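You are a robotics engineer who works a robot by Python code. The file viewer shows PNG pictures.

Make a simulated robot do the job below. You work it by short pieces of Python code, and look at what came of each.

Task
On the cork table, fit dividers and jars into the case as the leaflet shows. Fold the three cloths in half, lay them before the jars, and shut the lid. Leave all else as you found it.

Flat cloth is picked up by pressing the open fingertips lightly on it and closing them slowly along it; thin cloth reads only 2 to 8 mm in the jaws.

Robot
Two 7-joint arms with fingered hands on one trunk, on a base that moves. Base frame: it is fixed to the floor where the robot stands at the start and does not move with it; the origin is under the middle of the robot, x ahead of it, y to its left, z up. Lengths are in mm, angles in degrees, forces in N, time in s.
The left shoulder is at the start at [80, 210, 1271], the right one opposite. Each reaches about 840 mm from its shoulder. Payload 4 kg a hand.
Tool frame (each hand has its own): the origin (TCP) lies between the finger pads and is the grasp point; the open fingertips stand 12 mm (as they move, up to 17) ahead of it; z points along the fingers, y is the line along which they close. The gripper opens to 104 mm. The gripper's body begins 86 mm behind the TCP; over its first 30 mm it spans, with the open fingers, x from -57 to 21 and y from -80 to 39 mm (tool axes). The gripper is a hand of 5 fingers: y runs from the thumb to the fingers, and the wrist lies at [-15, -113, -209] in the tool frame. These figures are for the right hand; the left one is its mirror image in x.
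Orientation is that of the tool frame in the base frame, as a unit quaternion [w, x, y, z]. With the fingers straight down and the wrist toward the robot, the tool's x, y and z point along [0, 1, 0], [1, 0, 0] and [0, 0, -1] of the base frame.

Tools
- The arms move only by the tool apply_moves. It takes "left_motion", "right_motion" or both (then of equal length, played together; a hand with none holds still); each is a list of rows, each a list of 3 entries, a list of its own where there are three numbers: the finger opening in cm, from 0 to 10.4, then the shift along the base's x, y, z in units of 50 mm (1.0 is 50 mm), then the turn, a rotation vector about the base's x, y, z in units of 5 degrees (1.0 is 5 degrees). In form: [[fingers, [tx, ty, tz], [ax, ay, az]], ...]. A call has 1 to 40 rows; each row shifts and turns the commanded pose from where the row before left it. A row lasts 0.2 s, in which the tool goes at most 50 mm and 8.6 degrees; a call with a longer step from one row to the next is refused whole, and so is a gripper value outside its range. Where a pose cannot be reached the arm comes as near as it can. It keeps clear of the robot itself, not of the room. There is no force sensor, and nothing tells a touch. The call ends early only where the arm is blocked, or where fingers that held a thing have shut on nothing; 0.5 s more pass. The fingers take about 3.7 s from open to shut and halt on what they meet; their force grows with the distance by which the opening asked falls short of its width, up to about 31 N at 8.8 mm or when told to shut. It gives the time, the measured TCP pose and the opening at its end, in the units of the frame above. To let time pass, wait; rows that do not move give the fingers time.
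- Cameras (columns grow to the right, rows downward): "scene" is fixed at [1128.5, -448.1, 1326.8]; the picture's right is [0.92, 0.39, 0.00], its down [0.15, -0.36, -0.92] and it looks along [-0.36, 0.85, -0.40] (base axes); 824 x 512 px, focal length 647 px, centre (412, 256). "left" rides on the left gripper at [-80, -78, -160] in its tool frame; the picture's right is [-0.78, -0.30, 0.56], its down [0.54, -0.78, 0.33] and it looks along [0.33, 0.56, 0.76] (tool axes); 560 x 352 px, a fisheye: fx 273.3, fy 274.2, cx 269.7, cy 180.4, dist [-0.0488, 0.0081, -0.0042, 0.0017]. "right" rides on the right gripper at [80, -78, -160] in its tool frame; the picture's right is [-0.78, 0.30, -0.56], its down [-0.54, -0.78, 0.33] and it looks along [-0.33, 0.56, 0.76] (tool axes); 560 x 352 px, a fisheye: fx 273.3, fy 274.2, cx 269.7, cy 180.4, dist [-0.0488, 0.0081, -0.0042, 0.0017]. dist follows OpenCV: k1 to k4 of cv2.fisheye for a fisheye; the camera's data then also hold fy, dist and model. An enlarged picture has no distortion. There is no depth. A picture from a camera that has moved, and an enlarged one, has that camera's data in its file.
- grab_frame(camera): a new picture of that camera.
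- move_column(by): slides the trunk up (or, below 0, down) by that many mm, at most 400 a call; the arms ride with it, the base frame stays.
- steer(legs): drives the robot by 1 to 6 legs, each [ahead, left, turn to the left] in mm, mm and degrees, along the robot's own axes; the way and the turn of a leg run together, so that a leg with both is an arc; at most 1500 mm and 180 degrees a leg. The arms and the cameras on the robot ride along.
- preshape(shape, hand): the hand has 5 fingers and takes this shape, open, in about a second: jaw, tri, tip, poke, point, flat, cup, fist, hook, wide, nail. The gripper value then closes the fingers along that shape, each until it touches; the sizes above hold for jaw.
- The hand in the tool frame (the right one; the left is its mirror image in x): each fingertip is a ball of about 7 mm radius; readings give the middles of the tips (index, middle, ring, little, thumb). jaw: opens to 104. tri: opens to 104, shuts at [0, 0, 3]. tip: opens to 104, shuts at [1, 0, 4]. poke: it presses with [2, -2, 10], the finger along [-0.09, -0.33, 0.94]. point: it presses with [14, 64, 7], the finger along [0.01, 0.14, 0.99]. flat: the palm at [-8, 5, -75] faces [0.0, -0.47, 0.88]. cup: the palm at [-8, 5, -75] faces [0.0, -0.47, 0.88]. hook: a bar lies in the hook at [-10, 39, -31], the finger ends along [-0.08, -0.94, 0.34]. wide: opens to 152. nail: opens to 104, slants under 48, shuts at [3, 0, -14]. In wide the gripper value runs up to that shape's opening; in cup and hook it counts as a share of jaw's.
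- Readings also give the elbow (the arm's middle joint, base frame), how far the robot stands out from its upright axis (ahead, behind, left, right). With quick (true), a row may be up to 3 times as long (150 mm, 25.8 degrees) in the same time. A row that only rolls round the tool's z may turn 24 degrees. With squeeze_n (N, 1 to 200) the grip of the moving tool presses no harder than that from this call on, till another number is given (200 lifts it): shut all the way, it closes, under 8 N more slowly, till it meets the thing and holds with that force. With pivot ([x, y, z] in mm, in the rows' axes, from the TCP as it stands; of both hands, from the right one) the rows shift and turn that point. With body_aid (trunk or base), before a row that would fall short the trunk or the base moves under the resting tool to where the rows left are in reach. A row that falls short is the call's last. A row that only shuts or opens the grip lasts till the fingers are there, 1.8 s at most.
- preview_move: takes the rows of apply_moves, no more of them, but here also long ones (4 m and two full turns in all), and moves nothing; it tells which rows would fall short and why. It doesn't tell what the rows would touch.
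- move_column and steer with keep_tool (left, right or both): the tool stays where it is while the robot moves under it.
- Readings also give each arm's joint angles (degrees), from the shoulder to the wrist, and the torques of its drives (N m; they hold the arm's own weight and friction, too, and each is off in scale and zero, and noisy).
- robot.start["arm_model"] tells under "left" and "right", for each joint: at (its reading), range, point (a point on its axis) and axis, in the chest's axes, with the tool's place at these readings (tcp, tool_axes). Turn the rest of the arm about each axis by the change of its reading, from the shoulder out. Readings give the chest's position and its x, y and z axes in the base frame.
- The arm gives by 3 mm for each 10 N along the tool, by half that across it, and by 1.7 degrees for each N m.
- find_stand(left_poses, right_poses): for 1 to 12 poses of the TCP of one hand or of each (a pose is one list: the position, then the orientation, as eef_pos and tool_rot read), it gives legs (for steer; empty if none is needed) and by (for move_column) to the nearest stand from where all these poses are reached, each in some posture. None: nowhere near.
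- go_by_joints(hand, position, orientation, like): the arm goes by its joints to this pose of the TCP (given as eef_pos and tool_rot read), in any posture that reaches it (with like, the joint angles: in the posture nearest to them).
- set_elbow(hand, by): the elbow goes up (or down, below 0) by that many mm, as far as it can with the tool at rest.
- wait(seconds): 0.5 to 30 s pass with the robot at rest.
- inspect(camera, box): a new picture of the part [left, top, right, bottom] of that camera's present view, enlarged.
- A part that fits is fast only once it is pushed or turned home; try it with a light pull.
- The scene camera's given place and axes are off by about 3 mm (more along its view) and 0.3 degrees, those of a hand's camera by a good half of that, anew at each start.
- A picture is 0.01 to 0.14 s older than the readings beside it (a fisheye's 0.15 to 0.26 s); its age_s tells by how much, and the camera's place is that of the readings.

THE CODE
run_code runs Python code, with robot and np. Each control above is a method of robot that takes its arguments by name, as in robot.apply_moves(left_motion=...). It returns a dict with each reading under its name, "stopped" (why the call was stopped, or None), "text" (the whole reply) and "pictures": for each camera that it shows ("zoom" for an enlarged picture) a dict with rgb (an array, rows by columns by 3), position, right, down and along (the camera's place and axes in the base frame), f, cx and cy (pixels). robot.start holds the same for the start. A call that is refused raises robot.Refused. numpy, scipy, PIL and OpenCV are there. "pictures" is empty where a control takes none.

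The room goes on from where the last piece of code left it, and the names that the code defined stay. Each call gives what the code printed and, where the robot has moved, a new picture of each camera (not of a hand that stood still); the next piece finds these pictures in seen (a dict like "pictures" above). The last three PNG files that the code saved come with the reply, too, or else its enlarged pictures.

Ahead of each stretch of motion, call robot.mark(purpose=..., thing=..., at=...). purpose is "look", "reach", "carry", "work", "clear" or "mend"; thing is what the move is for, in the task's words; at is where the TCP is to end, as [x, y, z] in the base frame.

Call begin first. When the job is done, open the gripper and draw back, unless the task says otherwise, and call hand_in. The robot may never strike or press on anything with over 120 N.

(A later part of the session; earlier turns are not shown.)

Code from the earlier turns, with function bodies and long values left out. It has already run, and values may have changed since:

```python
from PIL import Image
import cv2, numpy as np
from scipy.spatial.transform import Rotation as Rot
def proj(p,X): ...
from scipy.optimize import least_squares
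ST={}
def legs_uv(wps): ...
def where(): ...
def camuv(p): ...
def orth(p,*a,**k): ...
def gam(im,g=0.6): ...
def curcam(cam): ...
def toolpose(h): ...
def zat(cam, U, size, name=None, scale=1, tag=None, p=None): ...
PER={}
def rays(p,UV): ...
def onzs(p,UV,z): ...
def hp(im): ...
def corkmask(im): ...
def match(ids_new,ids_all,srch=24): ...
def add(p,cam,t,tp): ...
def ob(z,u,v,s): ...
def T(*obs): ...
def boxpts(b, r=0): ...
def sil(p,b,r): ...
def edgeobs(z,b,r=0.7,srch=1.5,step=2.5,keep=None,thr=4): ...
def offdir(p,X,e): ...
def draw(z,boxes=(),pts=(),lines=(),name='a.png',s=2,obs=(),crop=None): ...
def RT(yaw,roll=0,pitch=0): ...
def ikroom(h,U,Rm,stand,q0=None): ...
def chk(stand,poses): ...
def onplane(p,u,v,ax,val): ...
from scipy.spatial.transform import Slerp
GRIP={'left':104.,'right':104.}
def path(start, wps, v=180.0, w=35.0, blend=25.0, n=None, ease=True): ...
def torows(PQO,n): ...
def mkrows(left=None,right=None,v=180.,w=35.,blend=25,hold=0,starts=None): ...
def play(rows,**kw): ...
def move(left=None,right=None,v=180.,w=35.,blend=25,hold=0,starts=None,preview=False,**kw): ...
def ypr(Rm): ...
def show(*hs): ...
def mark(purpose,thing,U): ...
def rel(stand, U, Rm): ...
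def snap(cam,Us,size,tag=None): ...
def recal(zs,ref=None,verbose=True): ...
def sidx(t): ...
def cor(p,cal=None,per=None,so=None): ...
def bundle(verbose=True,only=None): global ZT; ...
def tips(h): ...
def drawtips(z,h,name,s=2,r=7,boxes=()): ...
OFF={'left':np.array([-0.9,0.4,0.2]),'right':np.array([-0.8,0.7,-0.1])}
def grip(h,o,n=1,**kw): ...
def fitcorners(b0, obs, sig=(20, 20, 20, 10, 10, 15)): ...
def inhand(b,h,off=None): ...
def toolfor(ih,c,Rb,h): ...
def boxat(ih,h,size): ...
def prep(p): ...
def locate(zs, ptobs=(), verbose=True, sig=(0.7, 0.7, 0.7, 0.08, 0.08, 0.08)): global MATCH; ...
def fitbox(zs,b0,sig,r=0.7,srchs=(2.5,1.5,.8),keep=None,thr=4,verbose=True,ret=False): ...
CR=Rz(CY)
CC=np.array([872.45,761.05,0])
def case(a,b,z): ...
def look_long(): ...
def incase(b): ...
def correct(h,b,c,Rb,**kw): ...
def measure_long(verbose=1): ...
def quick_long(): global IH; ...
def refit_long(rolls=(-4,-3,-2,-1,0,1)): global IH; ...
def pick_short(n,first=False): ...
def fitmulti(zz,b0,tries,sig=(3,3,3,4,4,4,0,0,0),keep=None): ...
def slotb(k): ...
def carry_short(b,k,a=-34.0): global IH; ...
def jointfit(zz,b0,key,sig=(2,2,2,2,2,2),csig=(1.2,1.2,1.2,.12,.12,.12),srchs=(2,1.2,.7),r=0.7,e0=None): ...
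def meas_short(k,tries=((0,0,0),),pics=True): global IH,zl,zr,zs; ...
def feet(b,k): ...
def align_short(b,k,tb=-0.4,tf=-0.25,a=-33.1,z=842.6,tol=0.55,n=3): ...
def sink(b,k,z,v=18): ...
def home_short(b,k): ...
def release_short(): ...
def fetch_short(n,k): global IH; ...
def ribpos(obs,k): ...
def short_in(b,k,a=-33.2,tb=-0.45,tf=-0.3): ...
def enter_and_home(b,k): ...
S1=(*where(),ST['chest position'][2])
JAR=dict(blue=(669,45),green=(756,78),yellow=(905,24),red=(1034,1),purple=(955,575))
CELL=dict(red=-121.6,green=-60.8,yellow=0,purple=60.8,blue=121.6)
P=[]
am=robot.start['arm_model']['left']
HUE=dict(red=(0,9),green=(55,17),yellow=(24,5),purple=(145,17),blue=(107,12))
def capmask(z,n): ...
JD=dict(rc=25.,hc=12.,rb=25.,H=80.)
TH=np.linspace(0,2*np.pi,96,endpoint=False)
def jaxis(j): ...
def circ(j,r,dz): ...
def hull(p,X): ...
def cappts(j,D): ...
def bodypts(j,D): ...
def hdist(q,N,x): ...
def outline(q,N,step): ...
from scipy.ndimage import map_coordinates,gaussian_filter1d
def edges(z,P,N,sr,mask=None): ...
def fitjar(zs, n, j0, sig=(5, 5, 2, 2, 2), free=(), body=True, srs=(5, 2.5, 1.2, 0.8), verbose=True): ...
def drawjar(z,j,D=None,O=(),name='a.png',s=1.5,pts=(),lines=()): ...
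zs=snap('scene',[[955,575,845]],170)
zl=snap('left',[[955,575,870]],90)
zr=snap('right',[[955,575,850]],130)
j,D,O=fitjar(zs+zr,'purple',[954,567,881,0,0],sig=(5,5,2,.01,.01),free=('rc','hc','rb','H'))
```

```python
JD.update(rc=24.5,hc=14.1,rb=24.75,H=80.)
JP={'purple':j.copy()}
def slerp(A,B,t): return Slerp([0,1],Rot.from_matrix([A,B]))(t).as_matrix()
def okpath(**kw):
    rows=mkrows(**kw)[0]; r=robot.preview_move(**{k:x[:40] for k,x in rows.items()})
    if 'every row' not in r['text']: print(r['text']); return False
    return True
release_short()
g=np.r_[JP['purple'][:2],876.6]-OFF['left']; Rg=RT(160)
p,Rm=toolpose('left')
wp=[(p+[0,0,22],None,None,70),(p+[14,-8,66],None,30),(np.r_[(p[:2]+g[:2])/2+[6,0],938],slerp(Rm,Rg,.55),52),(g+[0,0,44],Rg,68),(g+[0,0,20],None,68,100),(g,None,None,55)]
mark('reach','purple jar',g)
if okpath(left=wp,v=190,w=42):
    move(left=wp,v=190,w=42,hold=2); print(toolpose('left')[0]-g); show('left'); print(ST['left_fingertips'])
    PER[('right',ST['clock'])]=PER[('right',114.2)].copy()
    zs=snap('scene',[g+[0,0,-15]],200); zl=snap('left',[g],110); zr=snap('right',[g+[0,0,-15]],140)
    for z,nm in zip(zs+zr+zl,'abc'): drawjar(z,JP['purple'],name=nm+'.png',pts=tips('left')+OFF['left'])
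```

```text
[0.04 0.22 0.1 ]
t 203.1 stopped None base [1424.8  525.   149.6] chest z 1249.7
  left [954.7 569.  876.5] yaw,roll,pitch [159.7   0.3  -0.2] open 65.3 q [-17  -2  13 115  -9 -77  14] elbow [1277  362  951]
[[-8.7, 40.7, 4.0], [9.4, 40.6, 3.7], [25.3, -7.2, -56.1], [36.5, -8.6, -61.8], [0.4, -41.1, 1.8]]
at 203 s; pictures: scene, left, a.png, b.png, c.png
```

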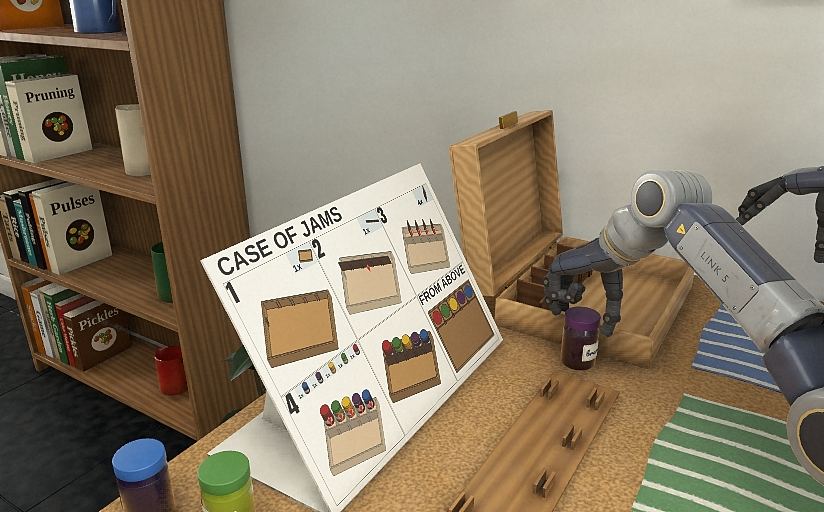

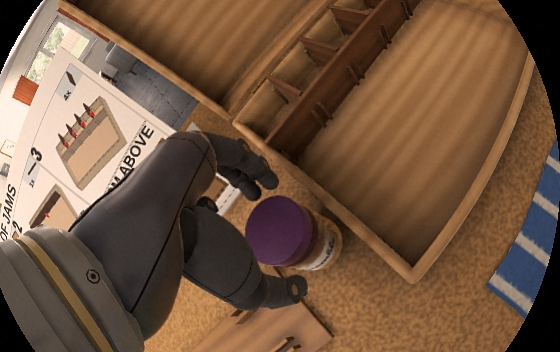

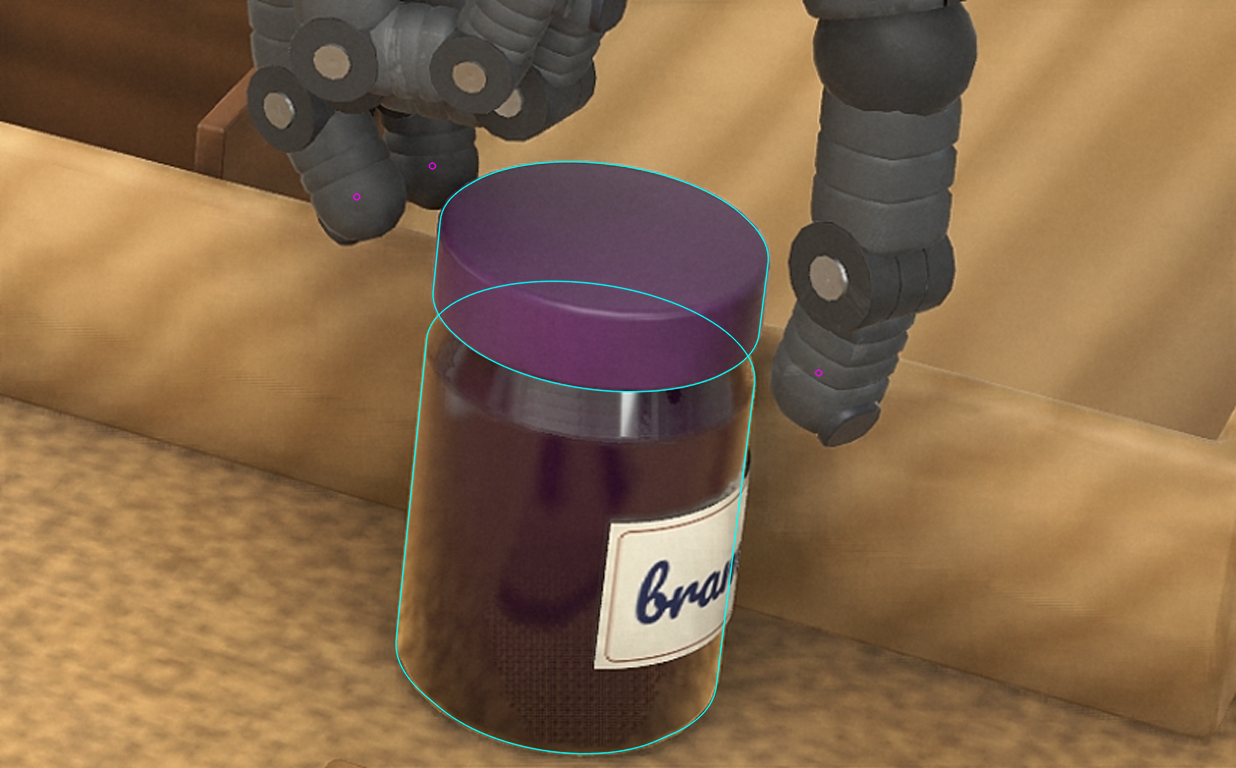

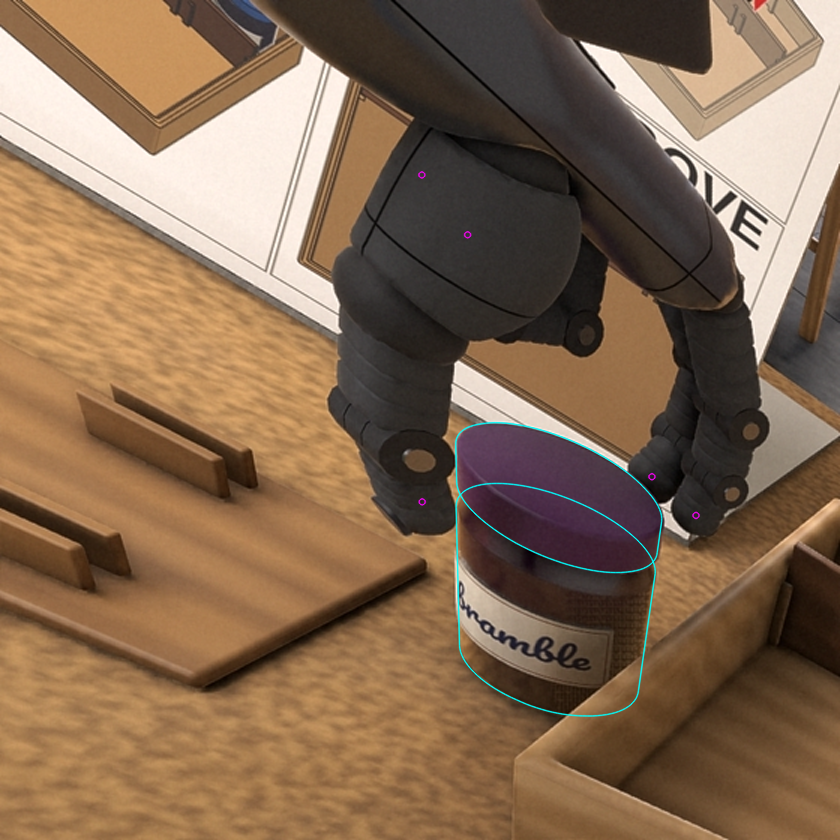

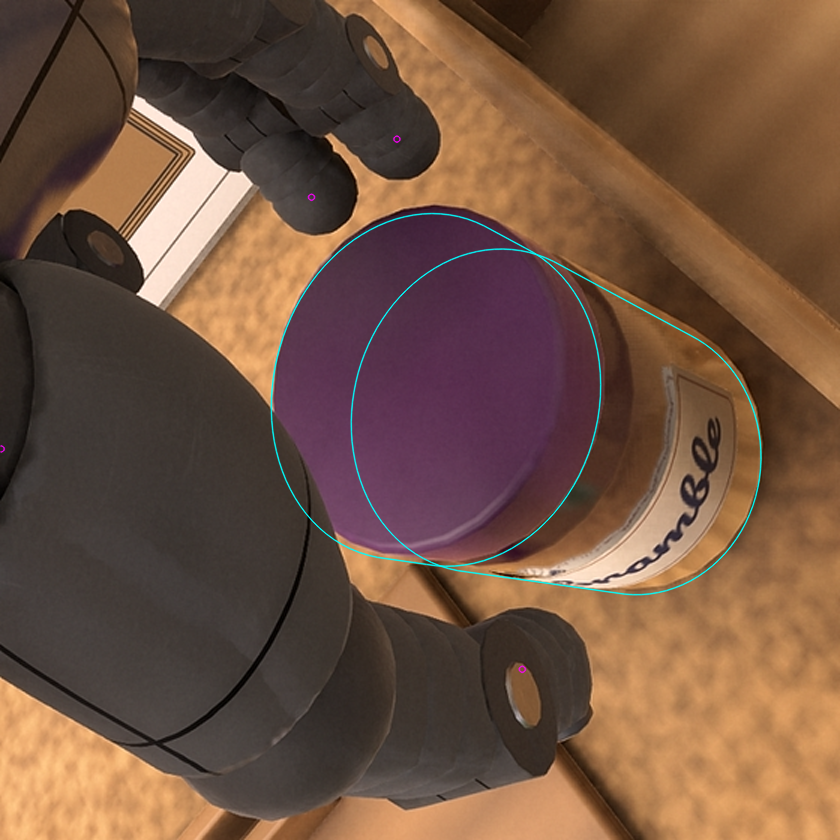

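```python
CELL=dict(red=-121.4,green=-61.6,yellow=-0.6,purple=60.4,blue=121.2)
def jar_in_hand(j,h='left'):
    p,Rm=toolpose(h); return Rm.T@(j[:3]-p-OFF[h]),Rm.T@jaxis(j)
def jar_from_hand(ih,h='left'):
    p,Rm=toolpose(h); n=Rm@ih[1]; return np.r_[p+OFF[h]+Rm@ih[0],np.degrees(np.arctan(n[:2]/n[2]))]
def tool_for_jar(ih,top,Rm,h='left'):
    n=Rm@ih[1]; ax=np.cross(n,[0,0,1]); Rm=Rot.from_rotvec(ax/max(np.linalg.norm(ax),1e-9)*np.arcsin(np.linalg.norm(ax))).as_matrix()@Rm
    return np.array(top)-Rm@ih[0]-OFF[h],Rm
def meas_jar(n,right=True,sig=(3,3,2,2.5,2.5),srs=(4,2,1.2,.8)):
    global JH,zs,zl,zr
    j0=jar_from_hand(JH); c=j0[:3]-[0,0,42]
    zs=snap('scene',[c],200); zl=snap('left',[c+[0,0,10]],115); zr=snap('right',[c],140) if right else []
    if right: PER[('right',ST['clock'])]=PER[('right',114.2)].copy()
    j,D,O=fitjar(zs+zr,n,j0,sig=sig,srs=srs) if right else fitjar(zs+zl,n,j0,sig=sig,srs=srs)
    top=CR.T@(j[:3]-CC)-[-33.3,CELL[n],0]; foot=CR.T@(j[:3]-80*jaxis(j)-CC)-[-33.3,CELL[n],0]
    print('vs cell: top',top.round(1),'foot',foot.round(1),' expected',j0.round(1))
    for z,nm in zip(zs+zr+zl,'abc'): drawjar(z,j,D,O,name=nm+'.png')
    JH=jar_in_hand(j); return j
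mark('reach','purple jar',g)
grip('left',34,2); print(ST['left_opening'],ST['left_fingertips'])
JH=jar_in_hand(JP['purple'])
zs=snap('scene',[g+[0,0,-30]],200); zr=snap('right',[g+[0,0,-30]],140); PER[('right',ST['clock'])]=PER[('right',114.2)].copy()
j,D,O=fitjar(zs+zr,'purple',JP['purple'],sig=(3,3,1,2,2),srs=(3,1.5,.8)); JH=jar_in_hand(j); print(JH)
p,Rm=toolpose('left')
tp,tR=tool_for_jar(JH,case(-33.3,CELL['purple'],858.2+8+80),RT(160))
wp=[(p+[0,0,15],None,None,50),(p+[0,0,70],None,None,130),(np.r_[p[:2]*.75+tp[:2]*.25,968],None,None),(tp+[3,-6,22],tR,None),(tp,None,None,50)]
mark('carry','purple jar',tp)
if 40<ST['left_opening']<53 and okpath(left=wp,v=170):
    move(left=wp,v=170,hold=3); show('left'); j=meas_jar('purple')
```

```text
36.8 [[-9.9, 29.2, 3.6], [9.2, 28.0, 4.0], [23.2, -7.1, -62.8], [35.4, -8.0, -67.6], [-0.4, -28.5, 2.9]]
jar purple [953.39 569.43 880.82   0.05   0.13] foot [953.3 569.3 800.8] {} inl 163 of 187
(array([-0.08,  0.38, -3.62]), array([ 0., -0., -1.]))
at 205 s; pictures: scene, left, 610_zoom.png, 612_zoom.png
```

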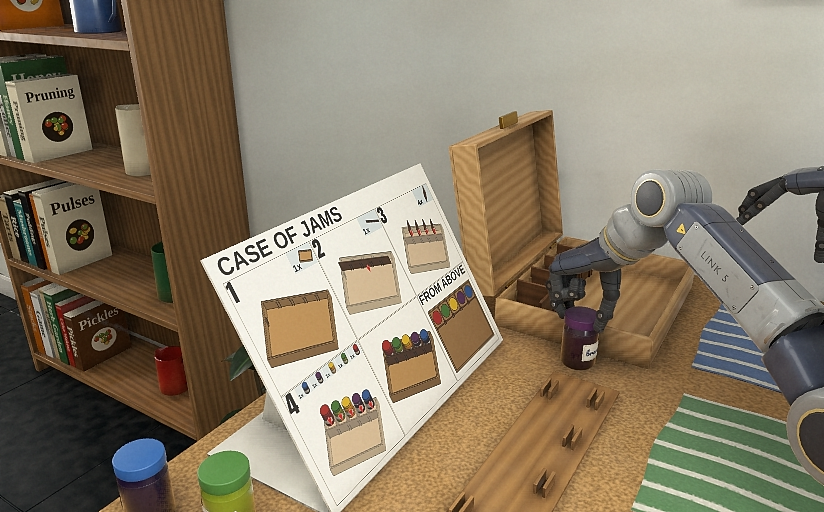

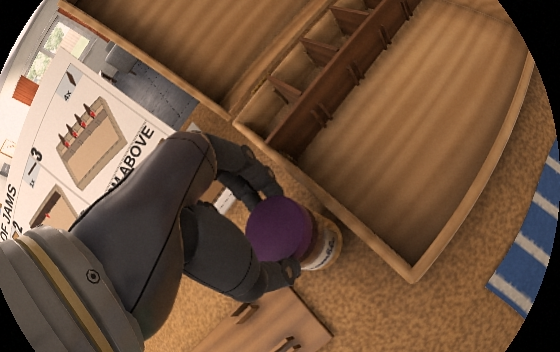

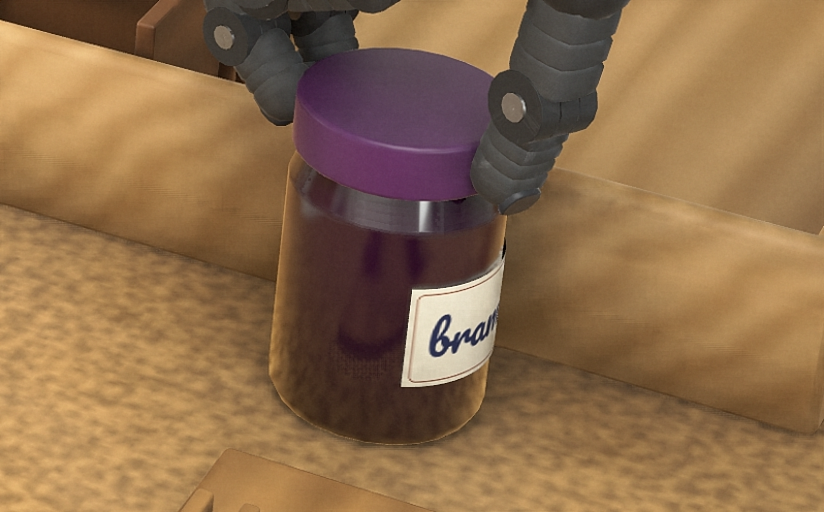

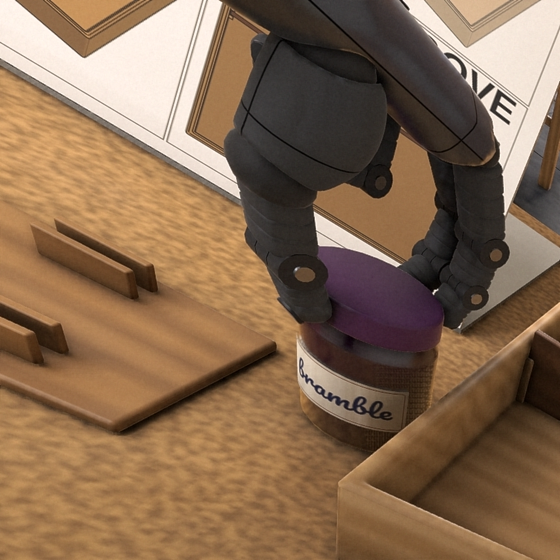

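```python
GRIP['left']=28
move(left=wp,v=170,hold=3); show('left'); print(ST['left_fingertips']); j=meas_jar('purple')
```

```text
t 209.2 stopped None base [1424.8  525.   149.6] chest z 1250.5
  left [839.8 821.1 942.2] yaw,roll,pitch [159.7   0.1  -0.1] open 35.9 q [-25  49   8  59 -23 -75  27] elbow [1131  561 1040]
[[-7.4, 29.2, 4.4], [10.1, 27.7, 4.3], [24.9, -3.9, -65.5], [36.6, -6.5, -70.9], [0.6, -27.4, 2.3]]
jar purple [837.72 823.02 945.29  -0.06   0.51] foot [837.8 822.3 865.3] {} inl 93 of 140
vs cell: top [ -1.    1.8 945.3] foot [ -0.9   1.1 865.3]  expected [838.5 821.7 946.    0.   -0. ]
at 209 s; pictures: scene, left, a.png, b.png, c.png
```

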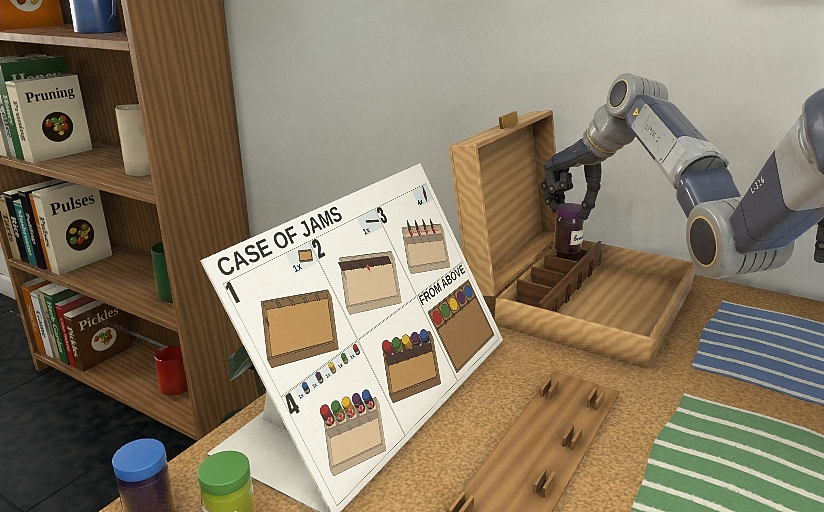

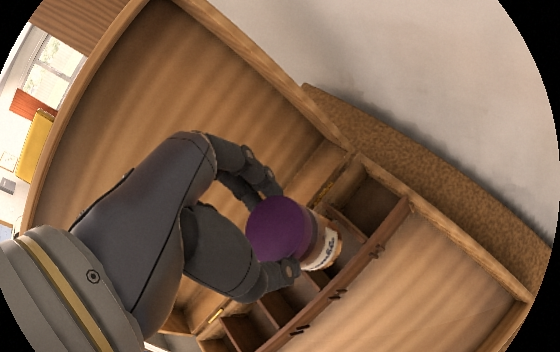

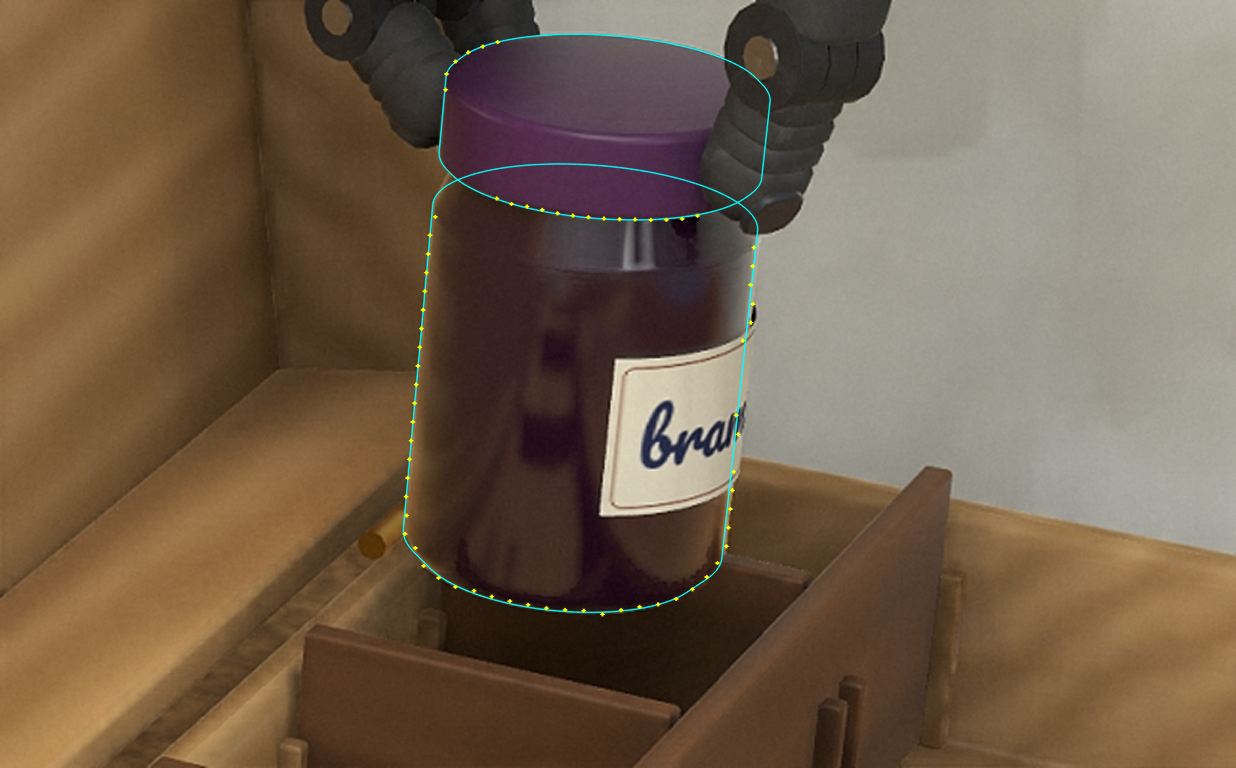

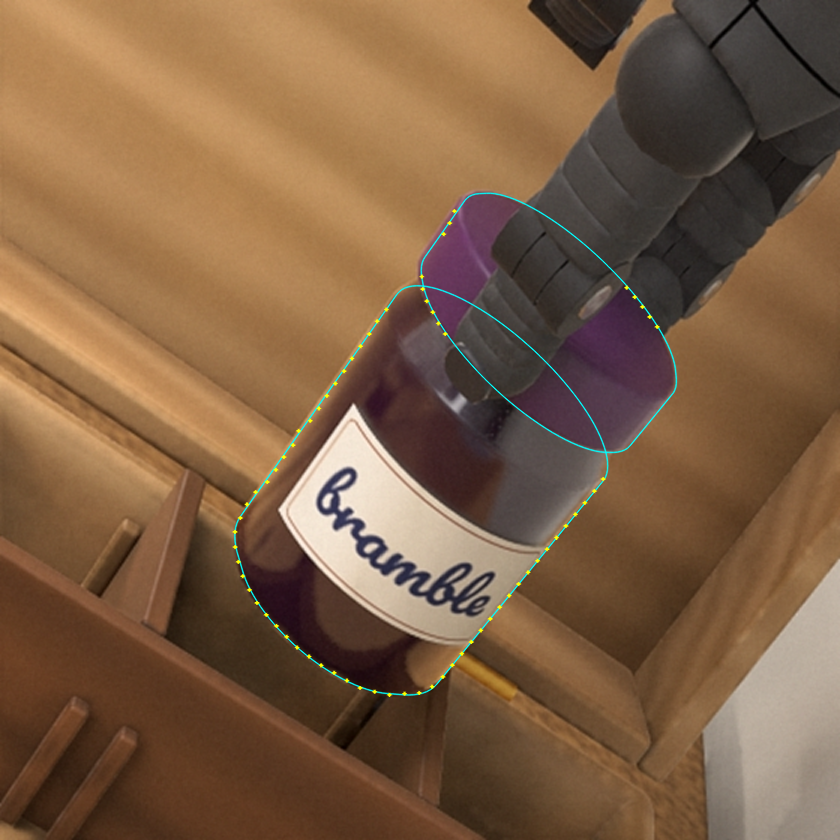

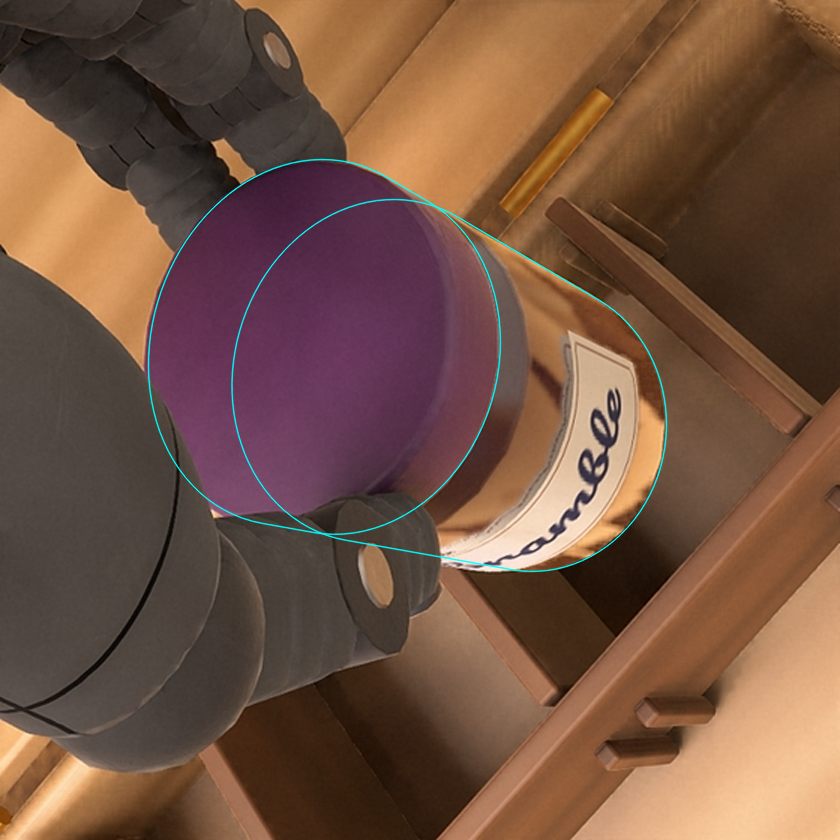

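```python
def lower_jar(n,right=True):
    p,Rm=toolpose('left'); W=[]
    for z,s in ((860.5,25),(850,35),(814,70),(807.6,25)):
        tp,tR=tool_for_jar(JH,case(-33.3,CELL[n],z+80),Rm); W.append((tp,tR,None,s))
    mark('carry',n+' jar',tp); move(left=W,hold=1,blend=12); print('tool short by',(toolpose('left')[0]-tp).round(1),ST['stopped'])
    return meas_jar(n,right)
j=lower_jar('purple'); show('left')
```

```text
tool short by [ 0.  -0.6  0.5] None
jar purple [839.41 820.2  888.37   0.46   0.51] foot [838.8 819.5 808.4] {} inl 47 of 66
vs cell: top [  0.7  -1.  888.4] foot [  0.   -1.7 808.4]  expected [838.7 820.6 888.1  -0.3  -0.1]
t 210.9 stopped None base [1424.8  525.   149.6] chest z 1250.6
  left [840.8 818.7 885. ] yaw,roll,pitch [159.7  -0.6  -0.1] open 35.9 q [-24  45   8  55 -23 -67  30] elbow [1139  546 1024]
at 211 s; pictures: scene, left, a.png, b.png, c.png
```

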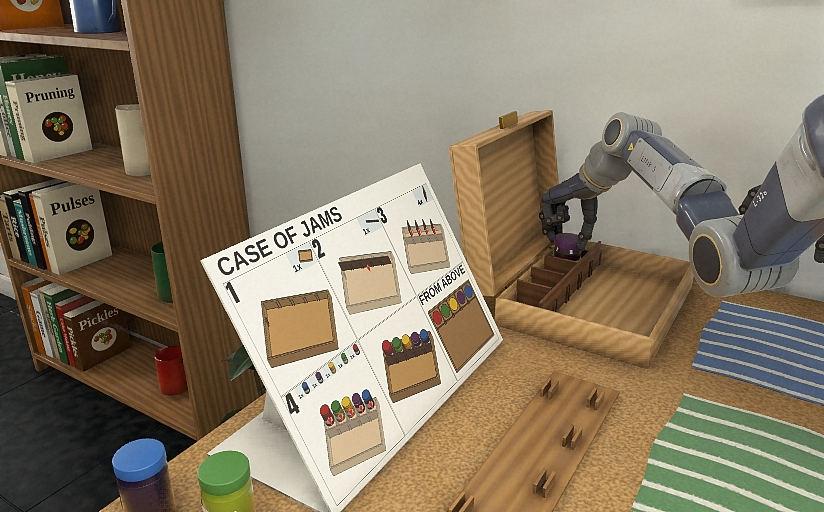

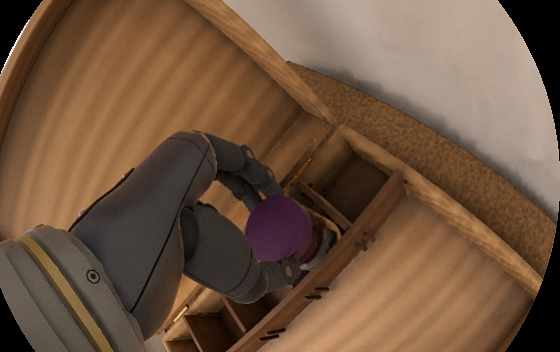

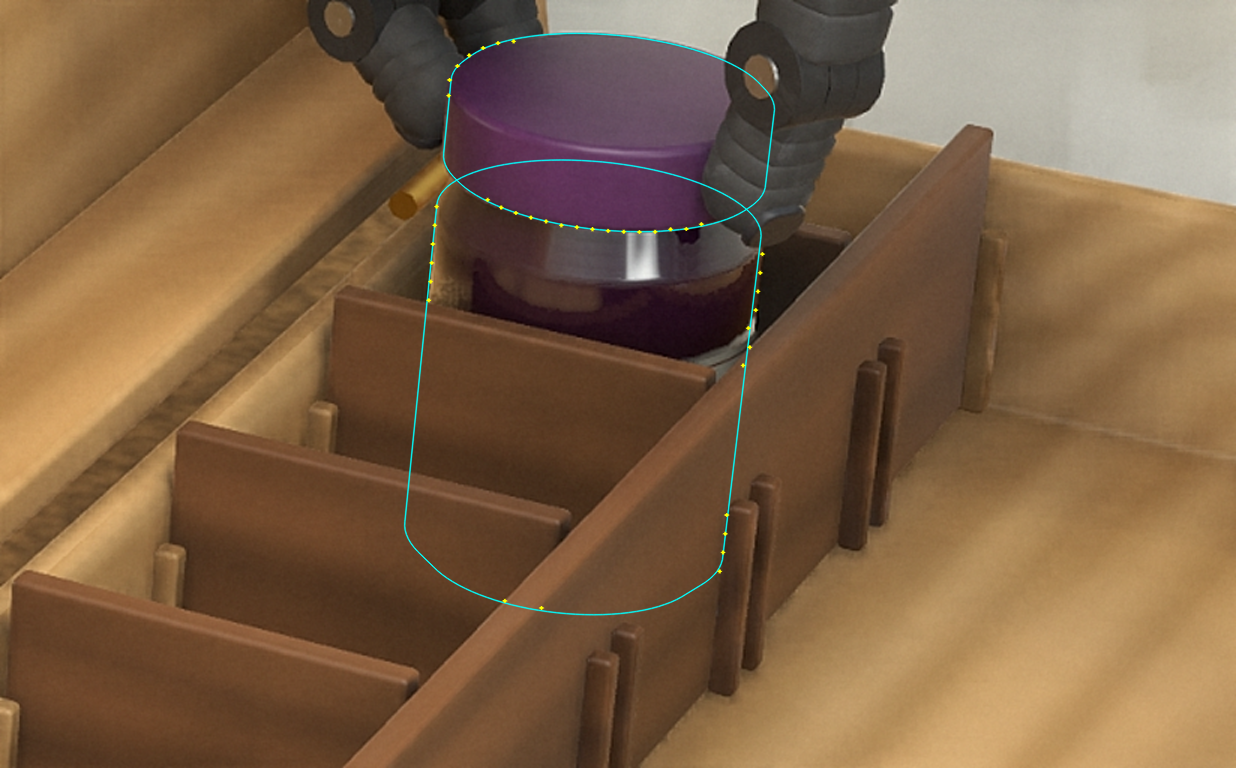

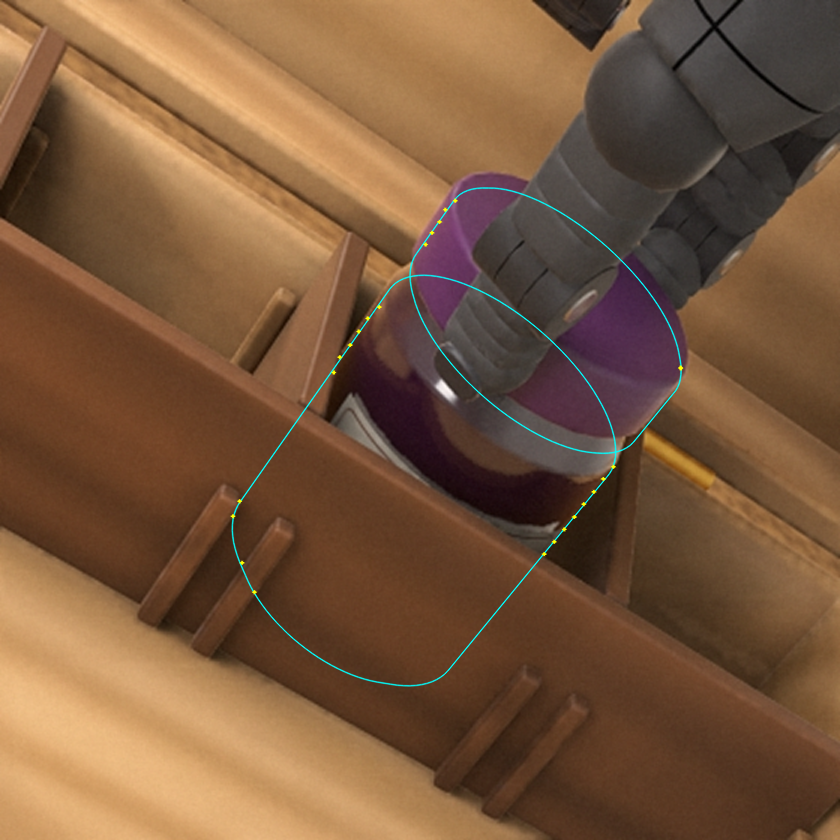

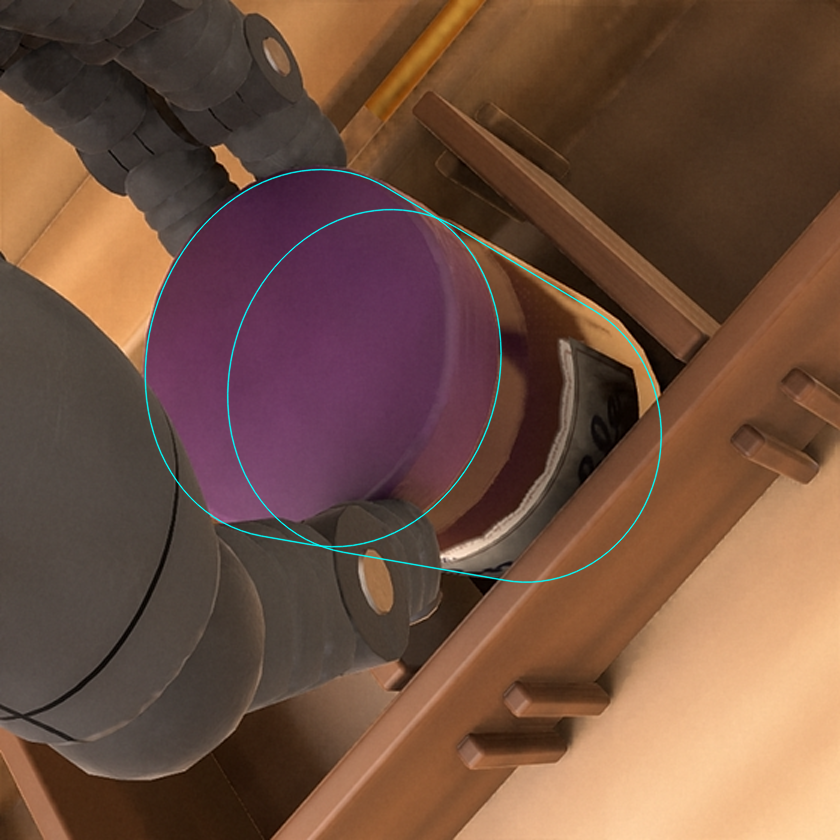

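```python
for n in ('green','blue'):
    z=snap('scene',[[*JAR[n],862]],130); JP[n]=fitjar(z,n,[*JAR[n],880.8,0,0],sig=(5,5,.01,.01,.01),body=False)[0]
def to_jar(n,U,Rg,hover=48,via=None):
    p,Rm=toolpose('left'); mark('clear','jar',p+[0,0,40])
    grip('left',60,1)
    if ST['left_opening']<52: grip('left',60,1)
    g=np.r_[U[:2],876.6]-OFF['left']; h=g+[0,0,hover]
    wp=[(p+[0,0,22],None,62,80),(p+[18,-12,55],None,None)]+(via or [])+[(h+np.r_[(p-h)[:2]*0.12,18],slerp(Rm,Rg,.9),68),(h,Rg,68,130)]
    mark('reach',n+' jar',g)
    if not okpath(left=wp,v=235,w=40): return None
    move(left=wp,v=235,w=40,hold=2); show('left'); return g
def meas_table(n,U,pics=True):
    global zl
    zl=snap('left',[[U[0],U[1],850]],135)
    j,D,O=fitjar(zl,n,[U[0],U[1],880.8,0,0],sig=(6,6,.01,.01,.01),srs=(6,3,1.5,.8))
    if pics: drawjar(zl[0],j,D,O,name='a.png')
    return j
Rg=RT(207)
g=to_jar('red',JAR['red'],Rg,via=[(np.array([985,420,965.]),RT(180),None)])
if g is not None: JP['red']=meas_table('red',JAR['red'])
```

```text
jar green [759.32  77.99 880.8    0.    -0.  ] foot [759.3  78.  800.8] {} inl 53 of 68
jar blue [672.21  44.78 880.8    0.    -0.  ] foot [672.2  44.8 800.8] {} inl 46 of 68
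t 218.6 stopped None base [1424.8  525.   149.6] chest z 1250.2
  left [1034.3    0.2  925.4] yaw,roll,pitch [207.    0.1   0.3] open 68.0 q [ 62  37  57  95   2 -97 -61] elbow [1098  306 1003]
jar red [1038.42    0.96  880.8     0.      0.  ] foot [1038.4    1.   800.8] {} inl 58 of 94
at 219 s; pictures: scene, left, a.png
```

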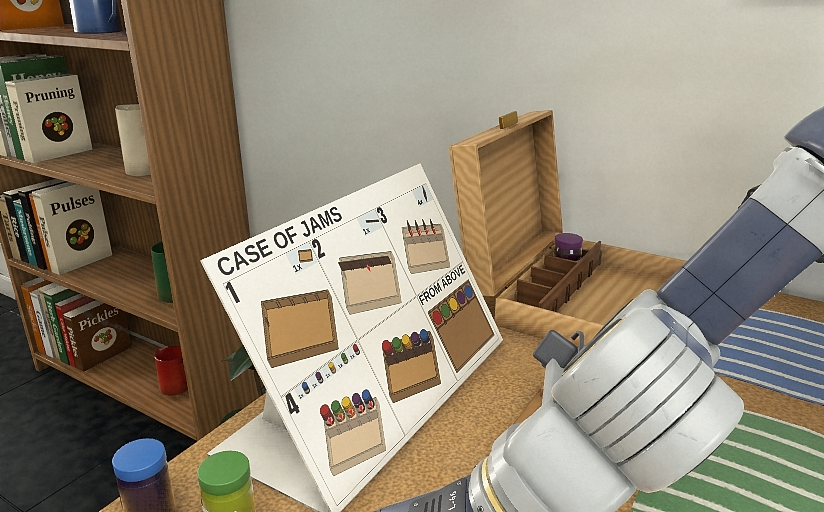

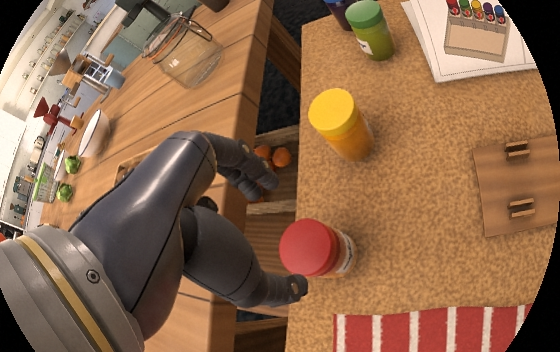

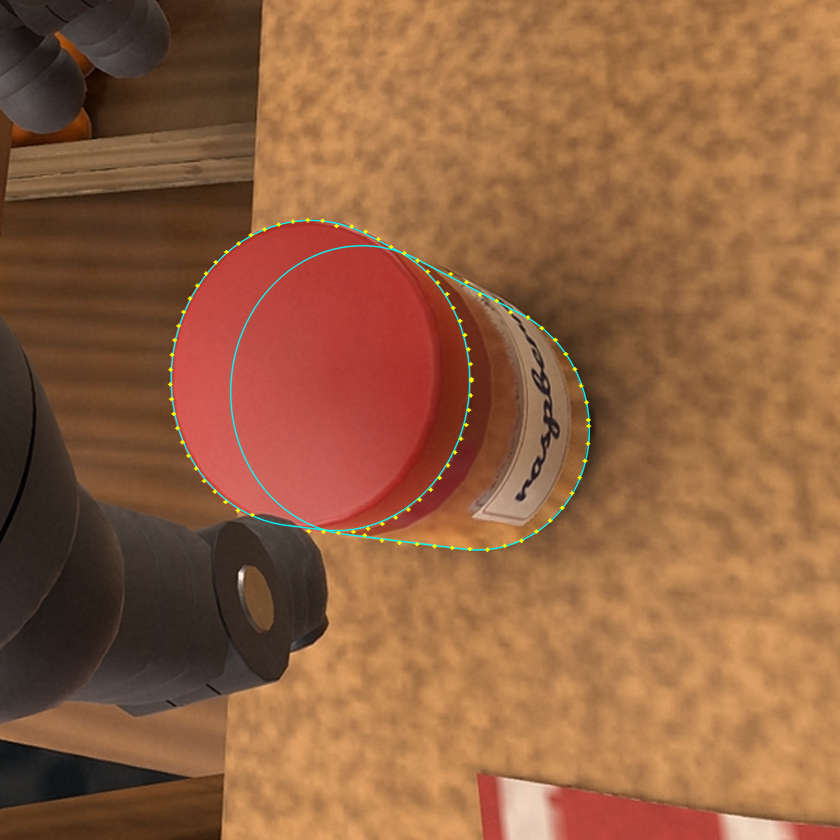

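```python
JP['yellow']=meas_table('yellow',(908,24),pics=False)
jg=meas_table('green',JP['green'][:2],pics=False)
def take_jar(n,Rg,Rp,via,approach=()):
    global JH
    g=np.r_[JP[n][:2],876.6]-OFF['left']
    mark('reach',n+' jar',g)
    move(left=list(approach)+[(g+[0,0,22],Rg,68,90),(g,None,None,60)],v=235,w=40,hold=1); err=toolpose('left')[0]-g; print('grasp err',err.round(1))
    if np.abs(err).max()>2.5 or ST['stopped']: return None
    grip('left',28,1); print(ST['left_opening'],ST['left_fingertips'])
    if ST['left_opening']>42: grip('left',28,1); print(ST['left_opening'])
    if not 31<ST['left_opening']<42: return None
    p,Rm=toolpose('left'); JH=jar_in_hand(JP[n]); print(JH)
    JH=(np.array([-0.6,0.4,JH[0][2]+0.5]) if abs(Rm[2,0])<.05 else JH[0],JH[1])
    tp,tR=tool_for_jar(JH,case(-33.3,CELL[n],858.2+8+80),Rp)
    wp=[(p+[0,0,15],None,None,55),(p+[0,3,65],None,None,150)]+via+[(tp+[14,-16,34],tR,None),(tp+[1,-1,14],None,None,90),(tp,None,None,45)]
    mark('carry',n+' jar',tp)
    if not okpath(left=wp,v=220,w=38): return None
    move(left=wp,v=220,w=38,hold=3); show('left'); return meas_jar(n)
j=take_jar('red',RT(207),RT(180),[(np.array([1010,120,972.]),RT(202),None),(np.array([915,480,982.]),RT(185),None)])
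```

```text
jar yellow [906.61  24.05 880.8    0.    -0.  ] foot [906.6  24.1 800.8] {} inl 65 of 94
jar green [759.31  78.46 880.8   -0.    -0.  ] foot [759.3  78.5 800.8] {} inl 77 of 115
grasp err [-0.2 -0.2 -0.6]
36.3 [[-8.9, 27.1, 3.2], [9.1, 27.8, 3.4], [25.0, -7.0, -60.3], [35.5, -8.1, -66.2], [-0.2, -29.1, 3.3]]
(array([-0.34,  0.16, -4.9 ]), array([ 0., -0., -1.]))
t 227.4 stopped None base [1424.8  525.   149.6] chest z 1249.6
  left [841.2 638.1 942.1] yaw,roll,pitch [180.1  -0.3  -0.2] open 35.3 q [-26  32  25  91 -31 -86  24] elbow [1180  509  986]
jar red [840.38 638.16 946.38  -0.32  -0.89] foot [840.8 639.4 866.4] {} inl 187 of 226
vs cell: top [  0.4  -1.3 946.4] foot [  0.8  -0.  866.4]  expected [839.9 639.  946.7  -0.1  -0.3]
at 227 s; pictures: scene, left, a.png, b.png, c.png
```

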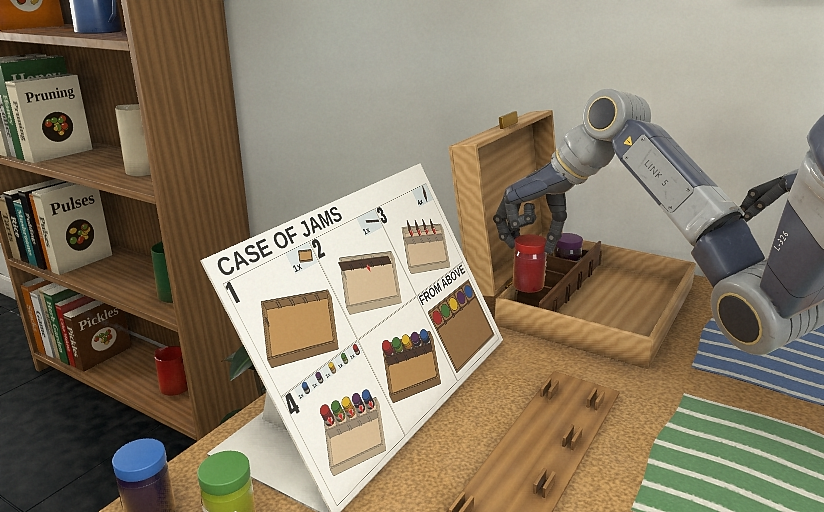

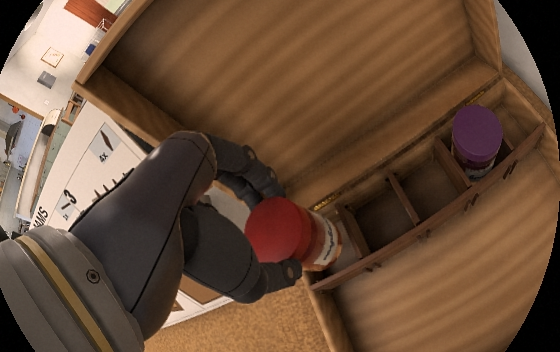

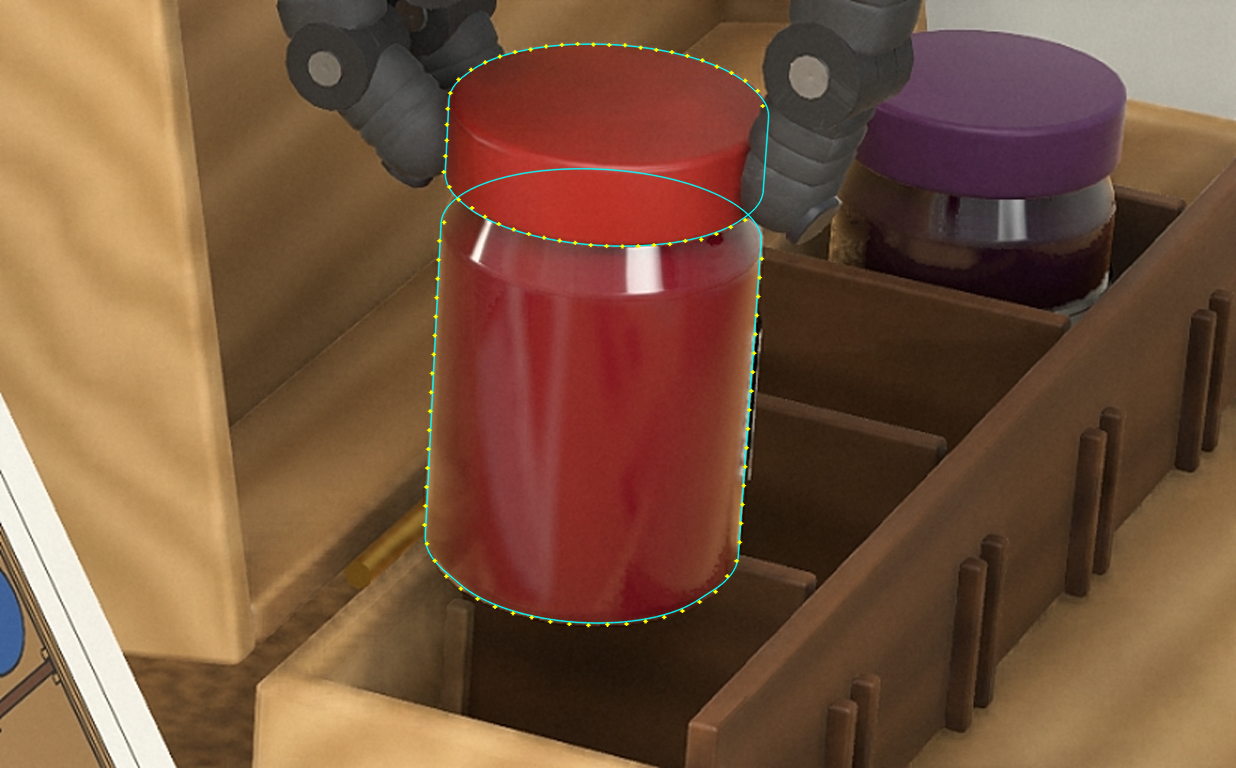

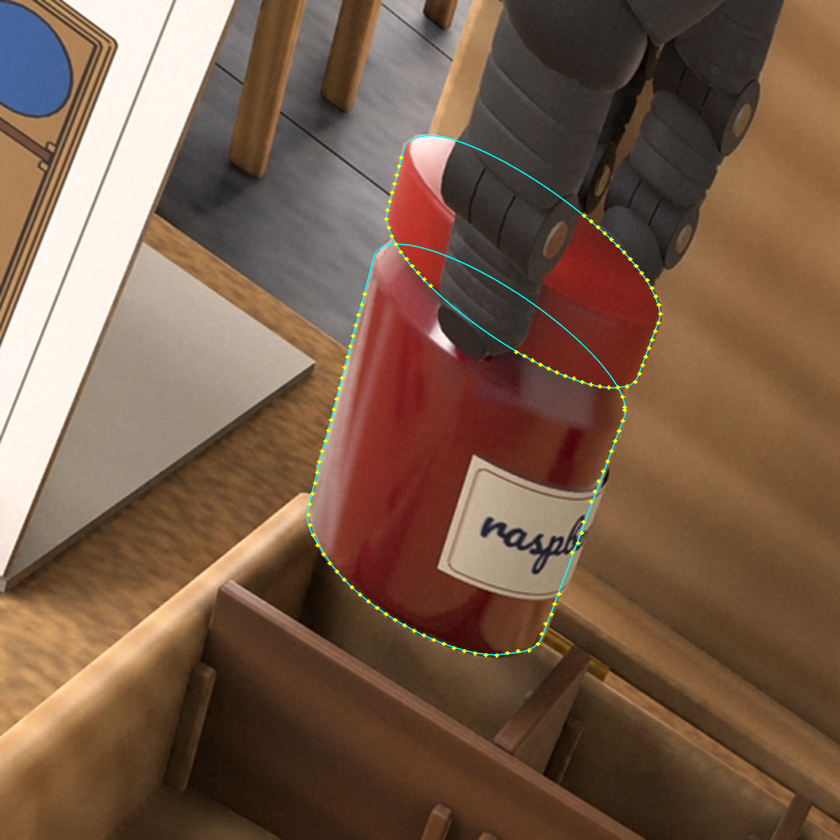

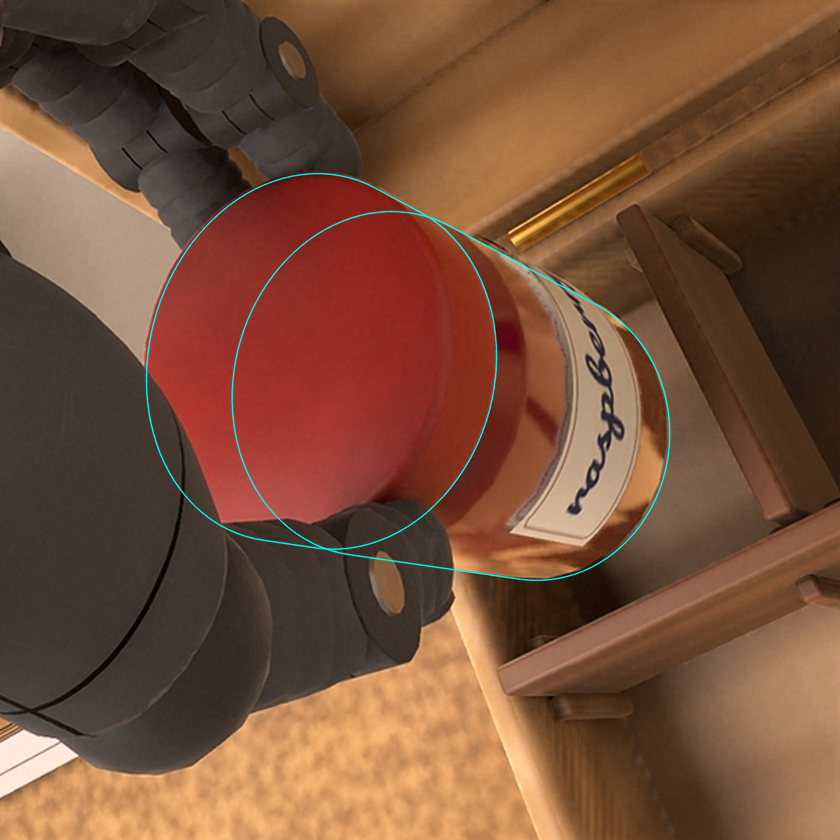

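```python
def lower_jar(n,right=True):
    p,Rm=toolpose('left'); W=[]
    for z,s in ((860.5,25),(850,35),(814,70),(807.5,25)):
        tp,tR=tool_for_jar(JH,case(-33.3,CELL[n],z+80),Rm); W.append((tp,tR,None,s))
    mark('carry',n+' jar',tp); move(left=W,hold=2,blend=12); print('tool short by',(toolpose('left')[0]-tp).round(1),ST['stopped'])
    return meas_jar(n,right)
j=lower_jar('red'); show('left')
```

```text
tool short by [-0.2 -0.1  0.7] None
jar red [840.52 639.5  888.66   0.63   0.61] foot [839.6 638.6 808.7] {} inl 120 of 149
vs cell: top [  0.5   0.1 888.7] foot [ -0.4  -0.8 808.7]  expected [839.8 639.3 888.2   0.2   0.1]
t 229.6 stopped None base [1424.8  525.   149.6] chest z 1249.6
  left [840.6 639.2 883.9] yaw,roll,pitch [180.1   0.8   0.3] open 35.5 q [-27  27  25  86 -31 -78  30] elbow [1194  488  974]
at 230 s; pictures: scene, left, a.png, b.png, c.png
```

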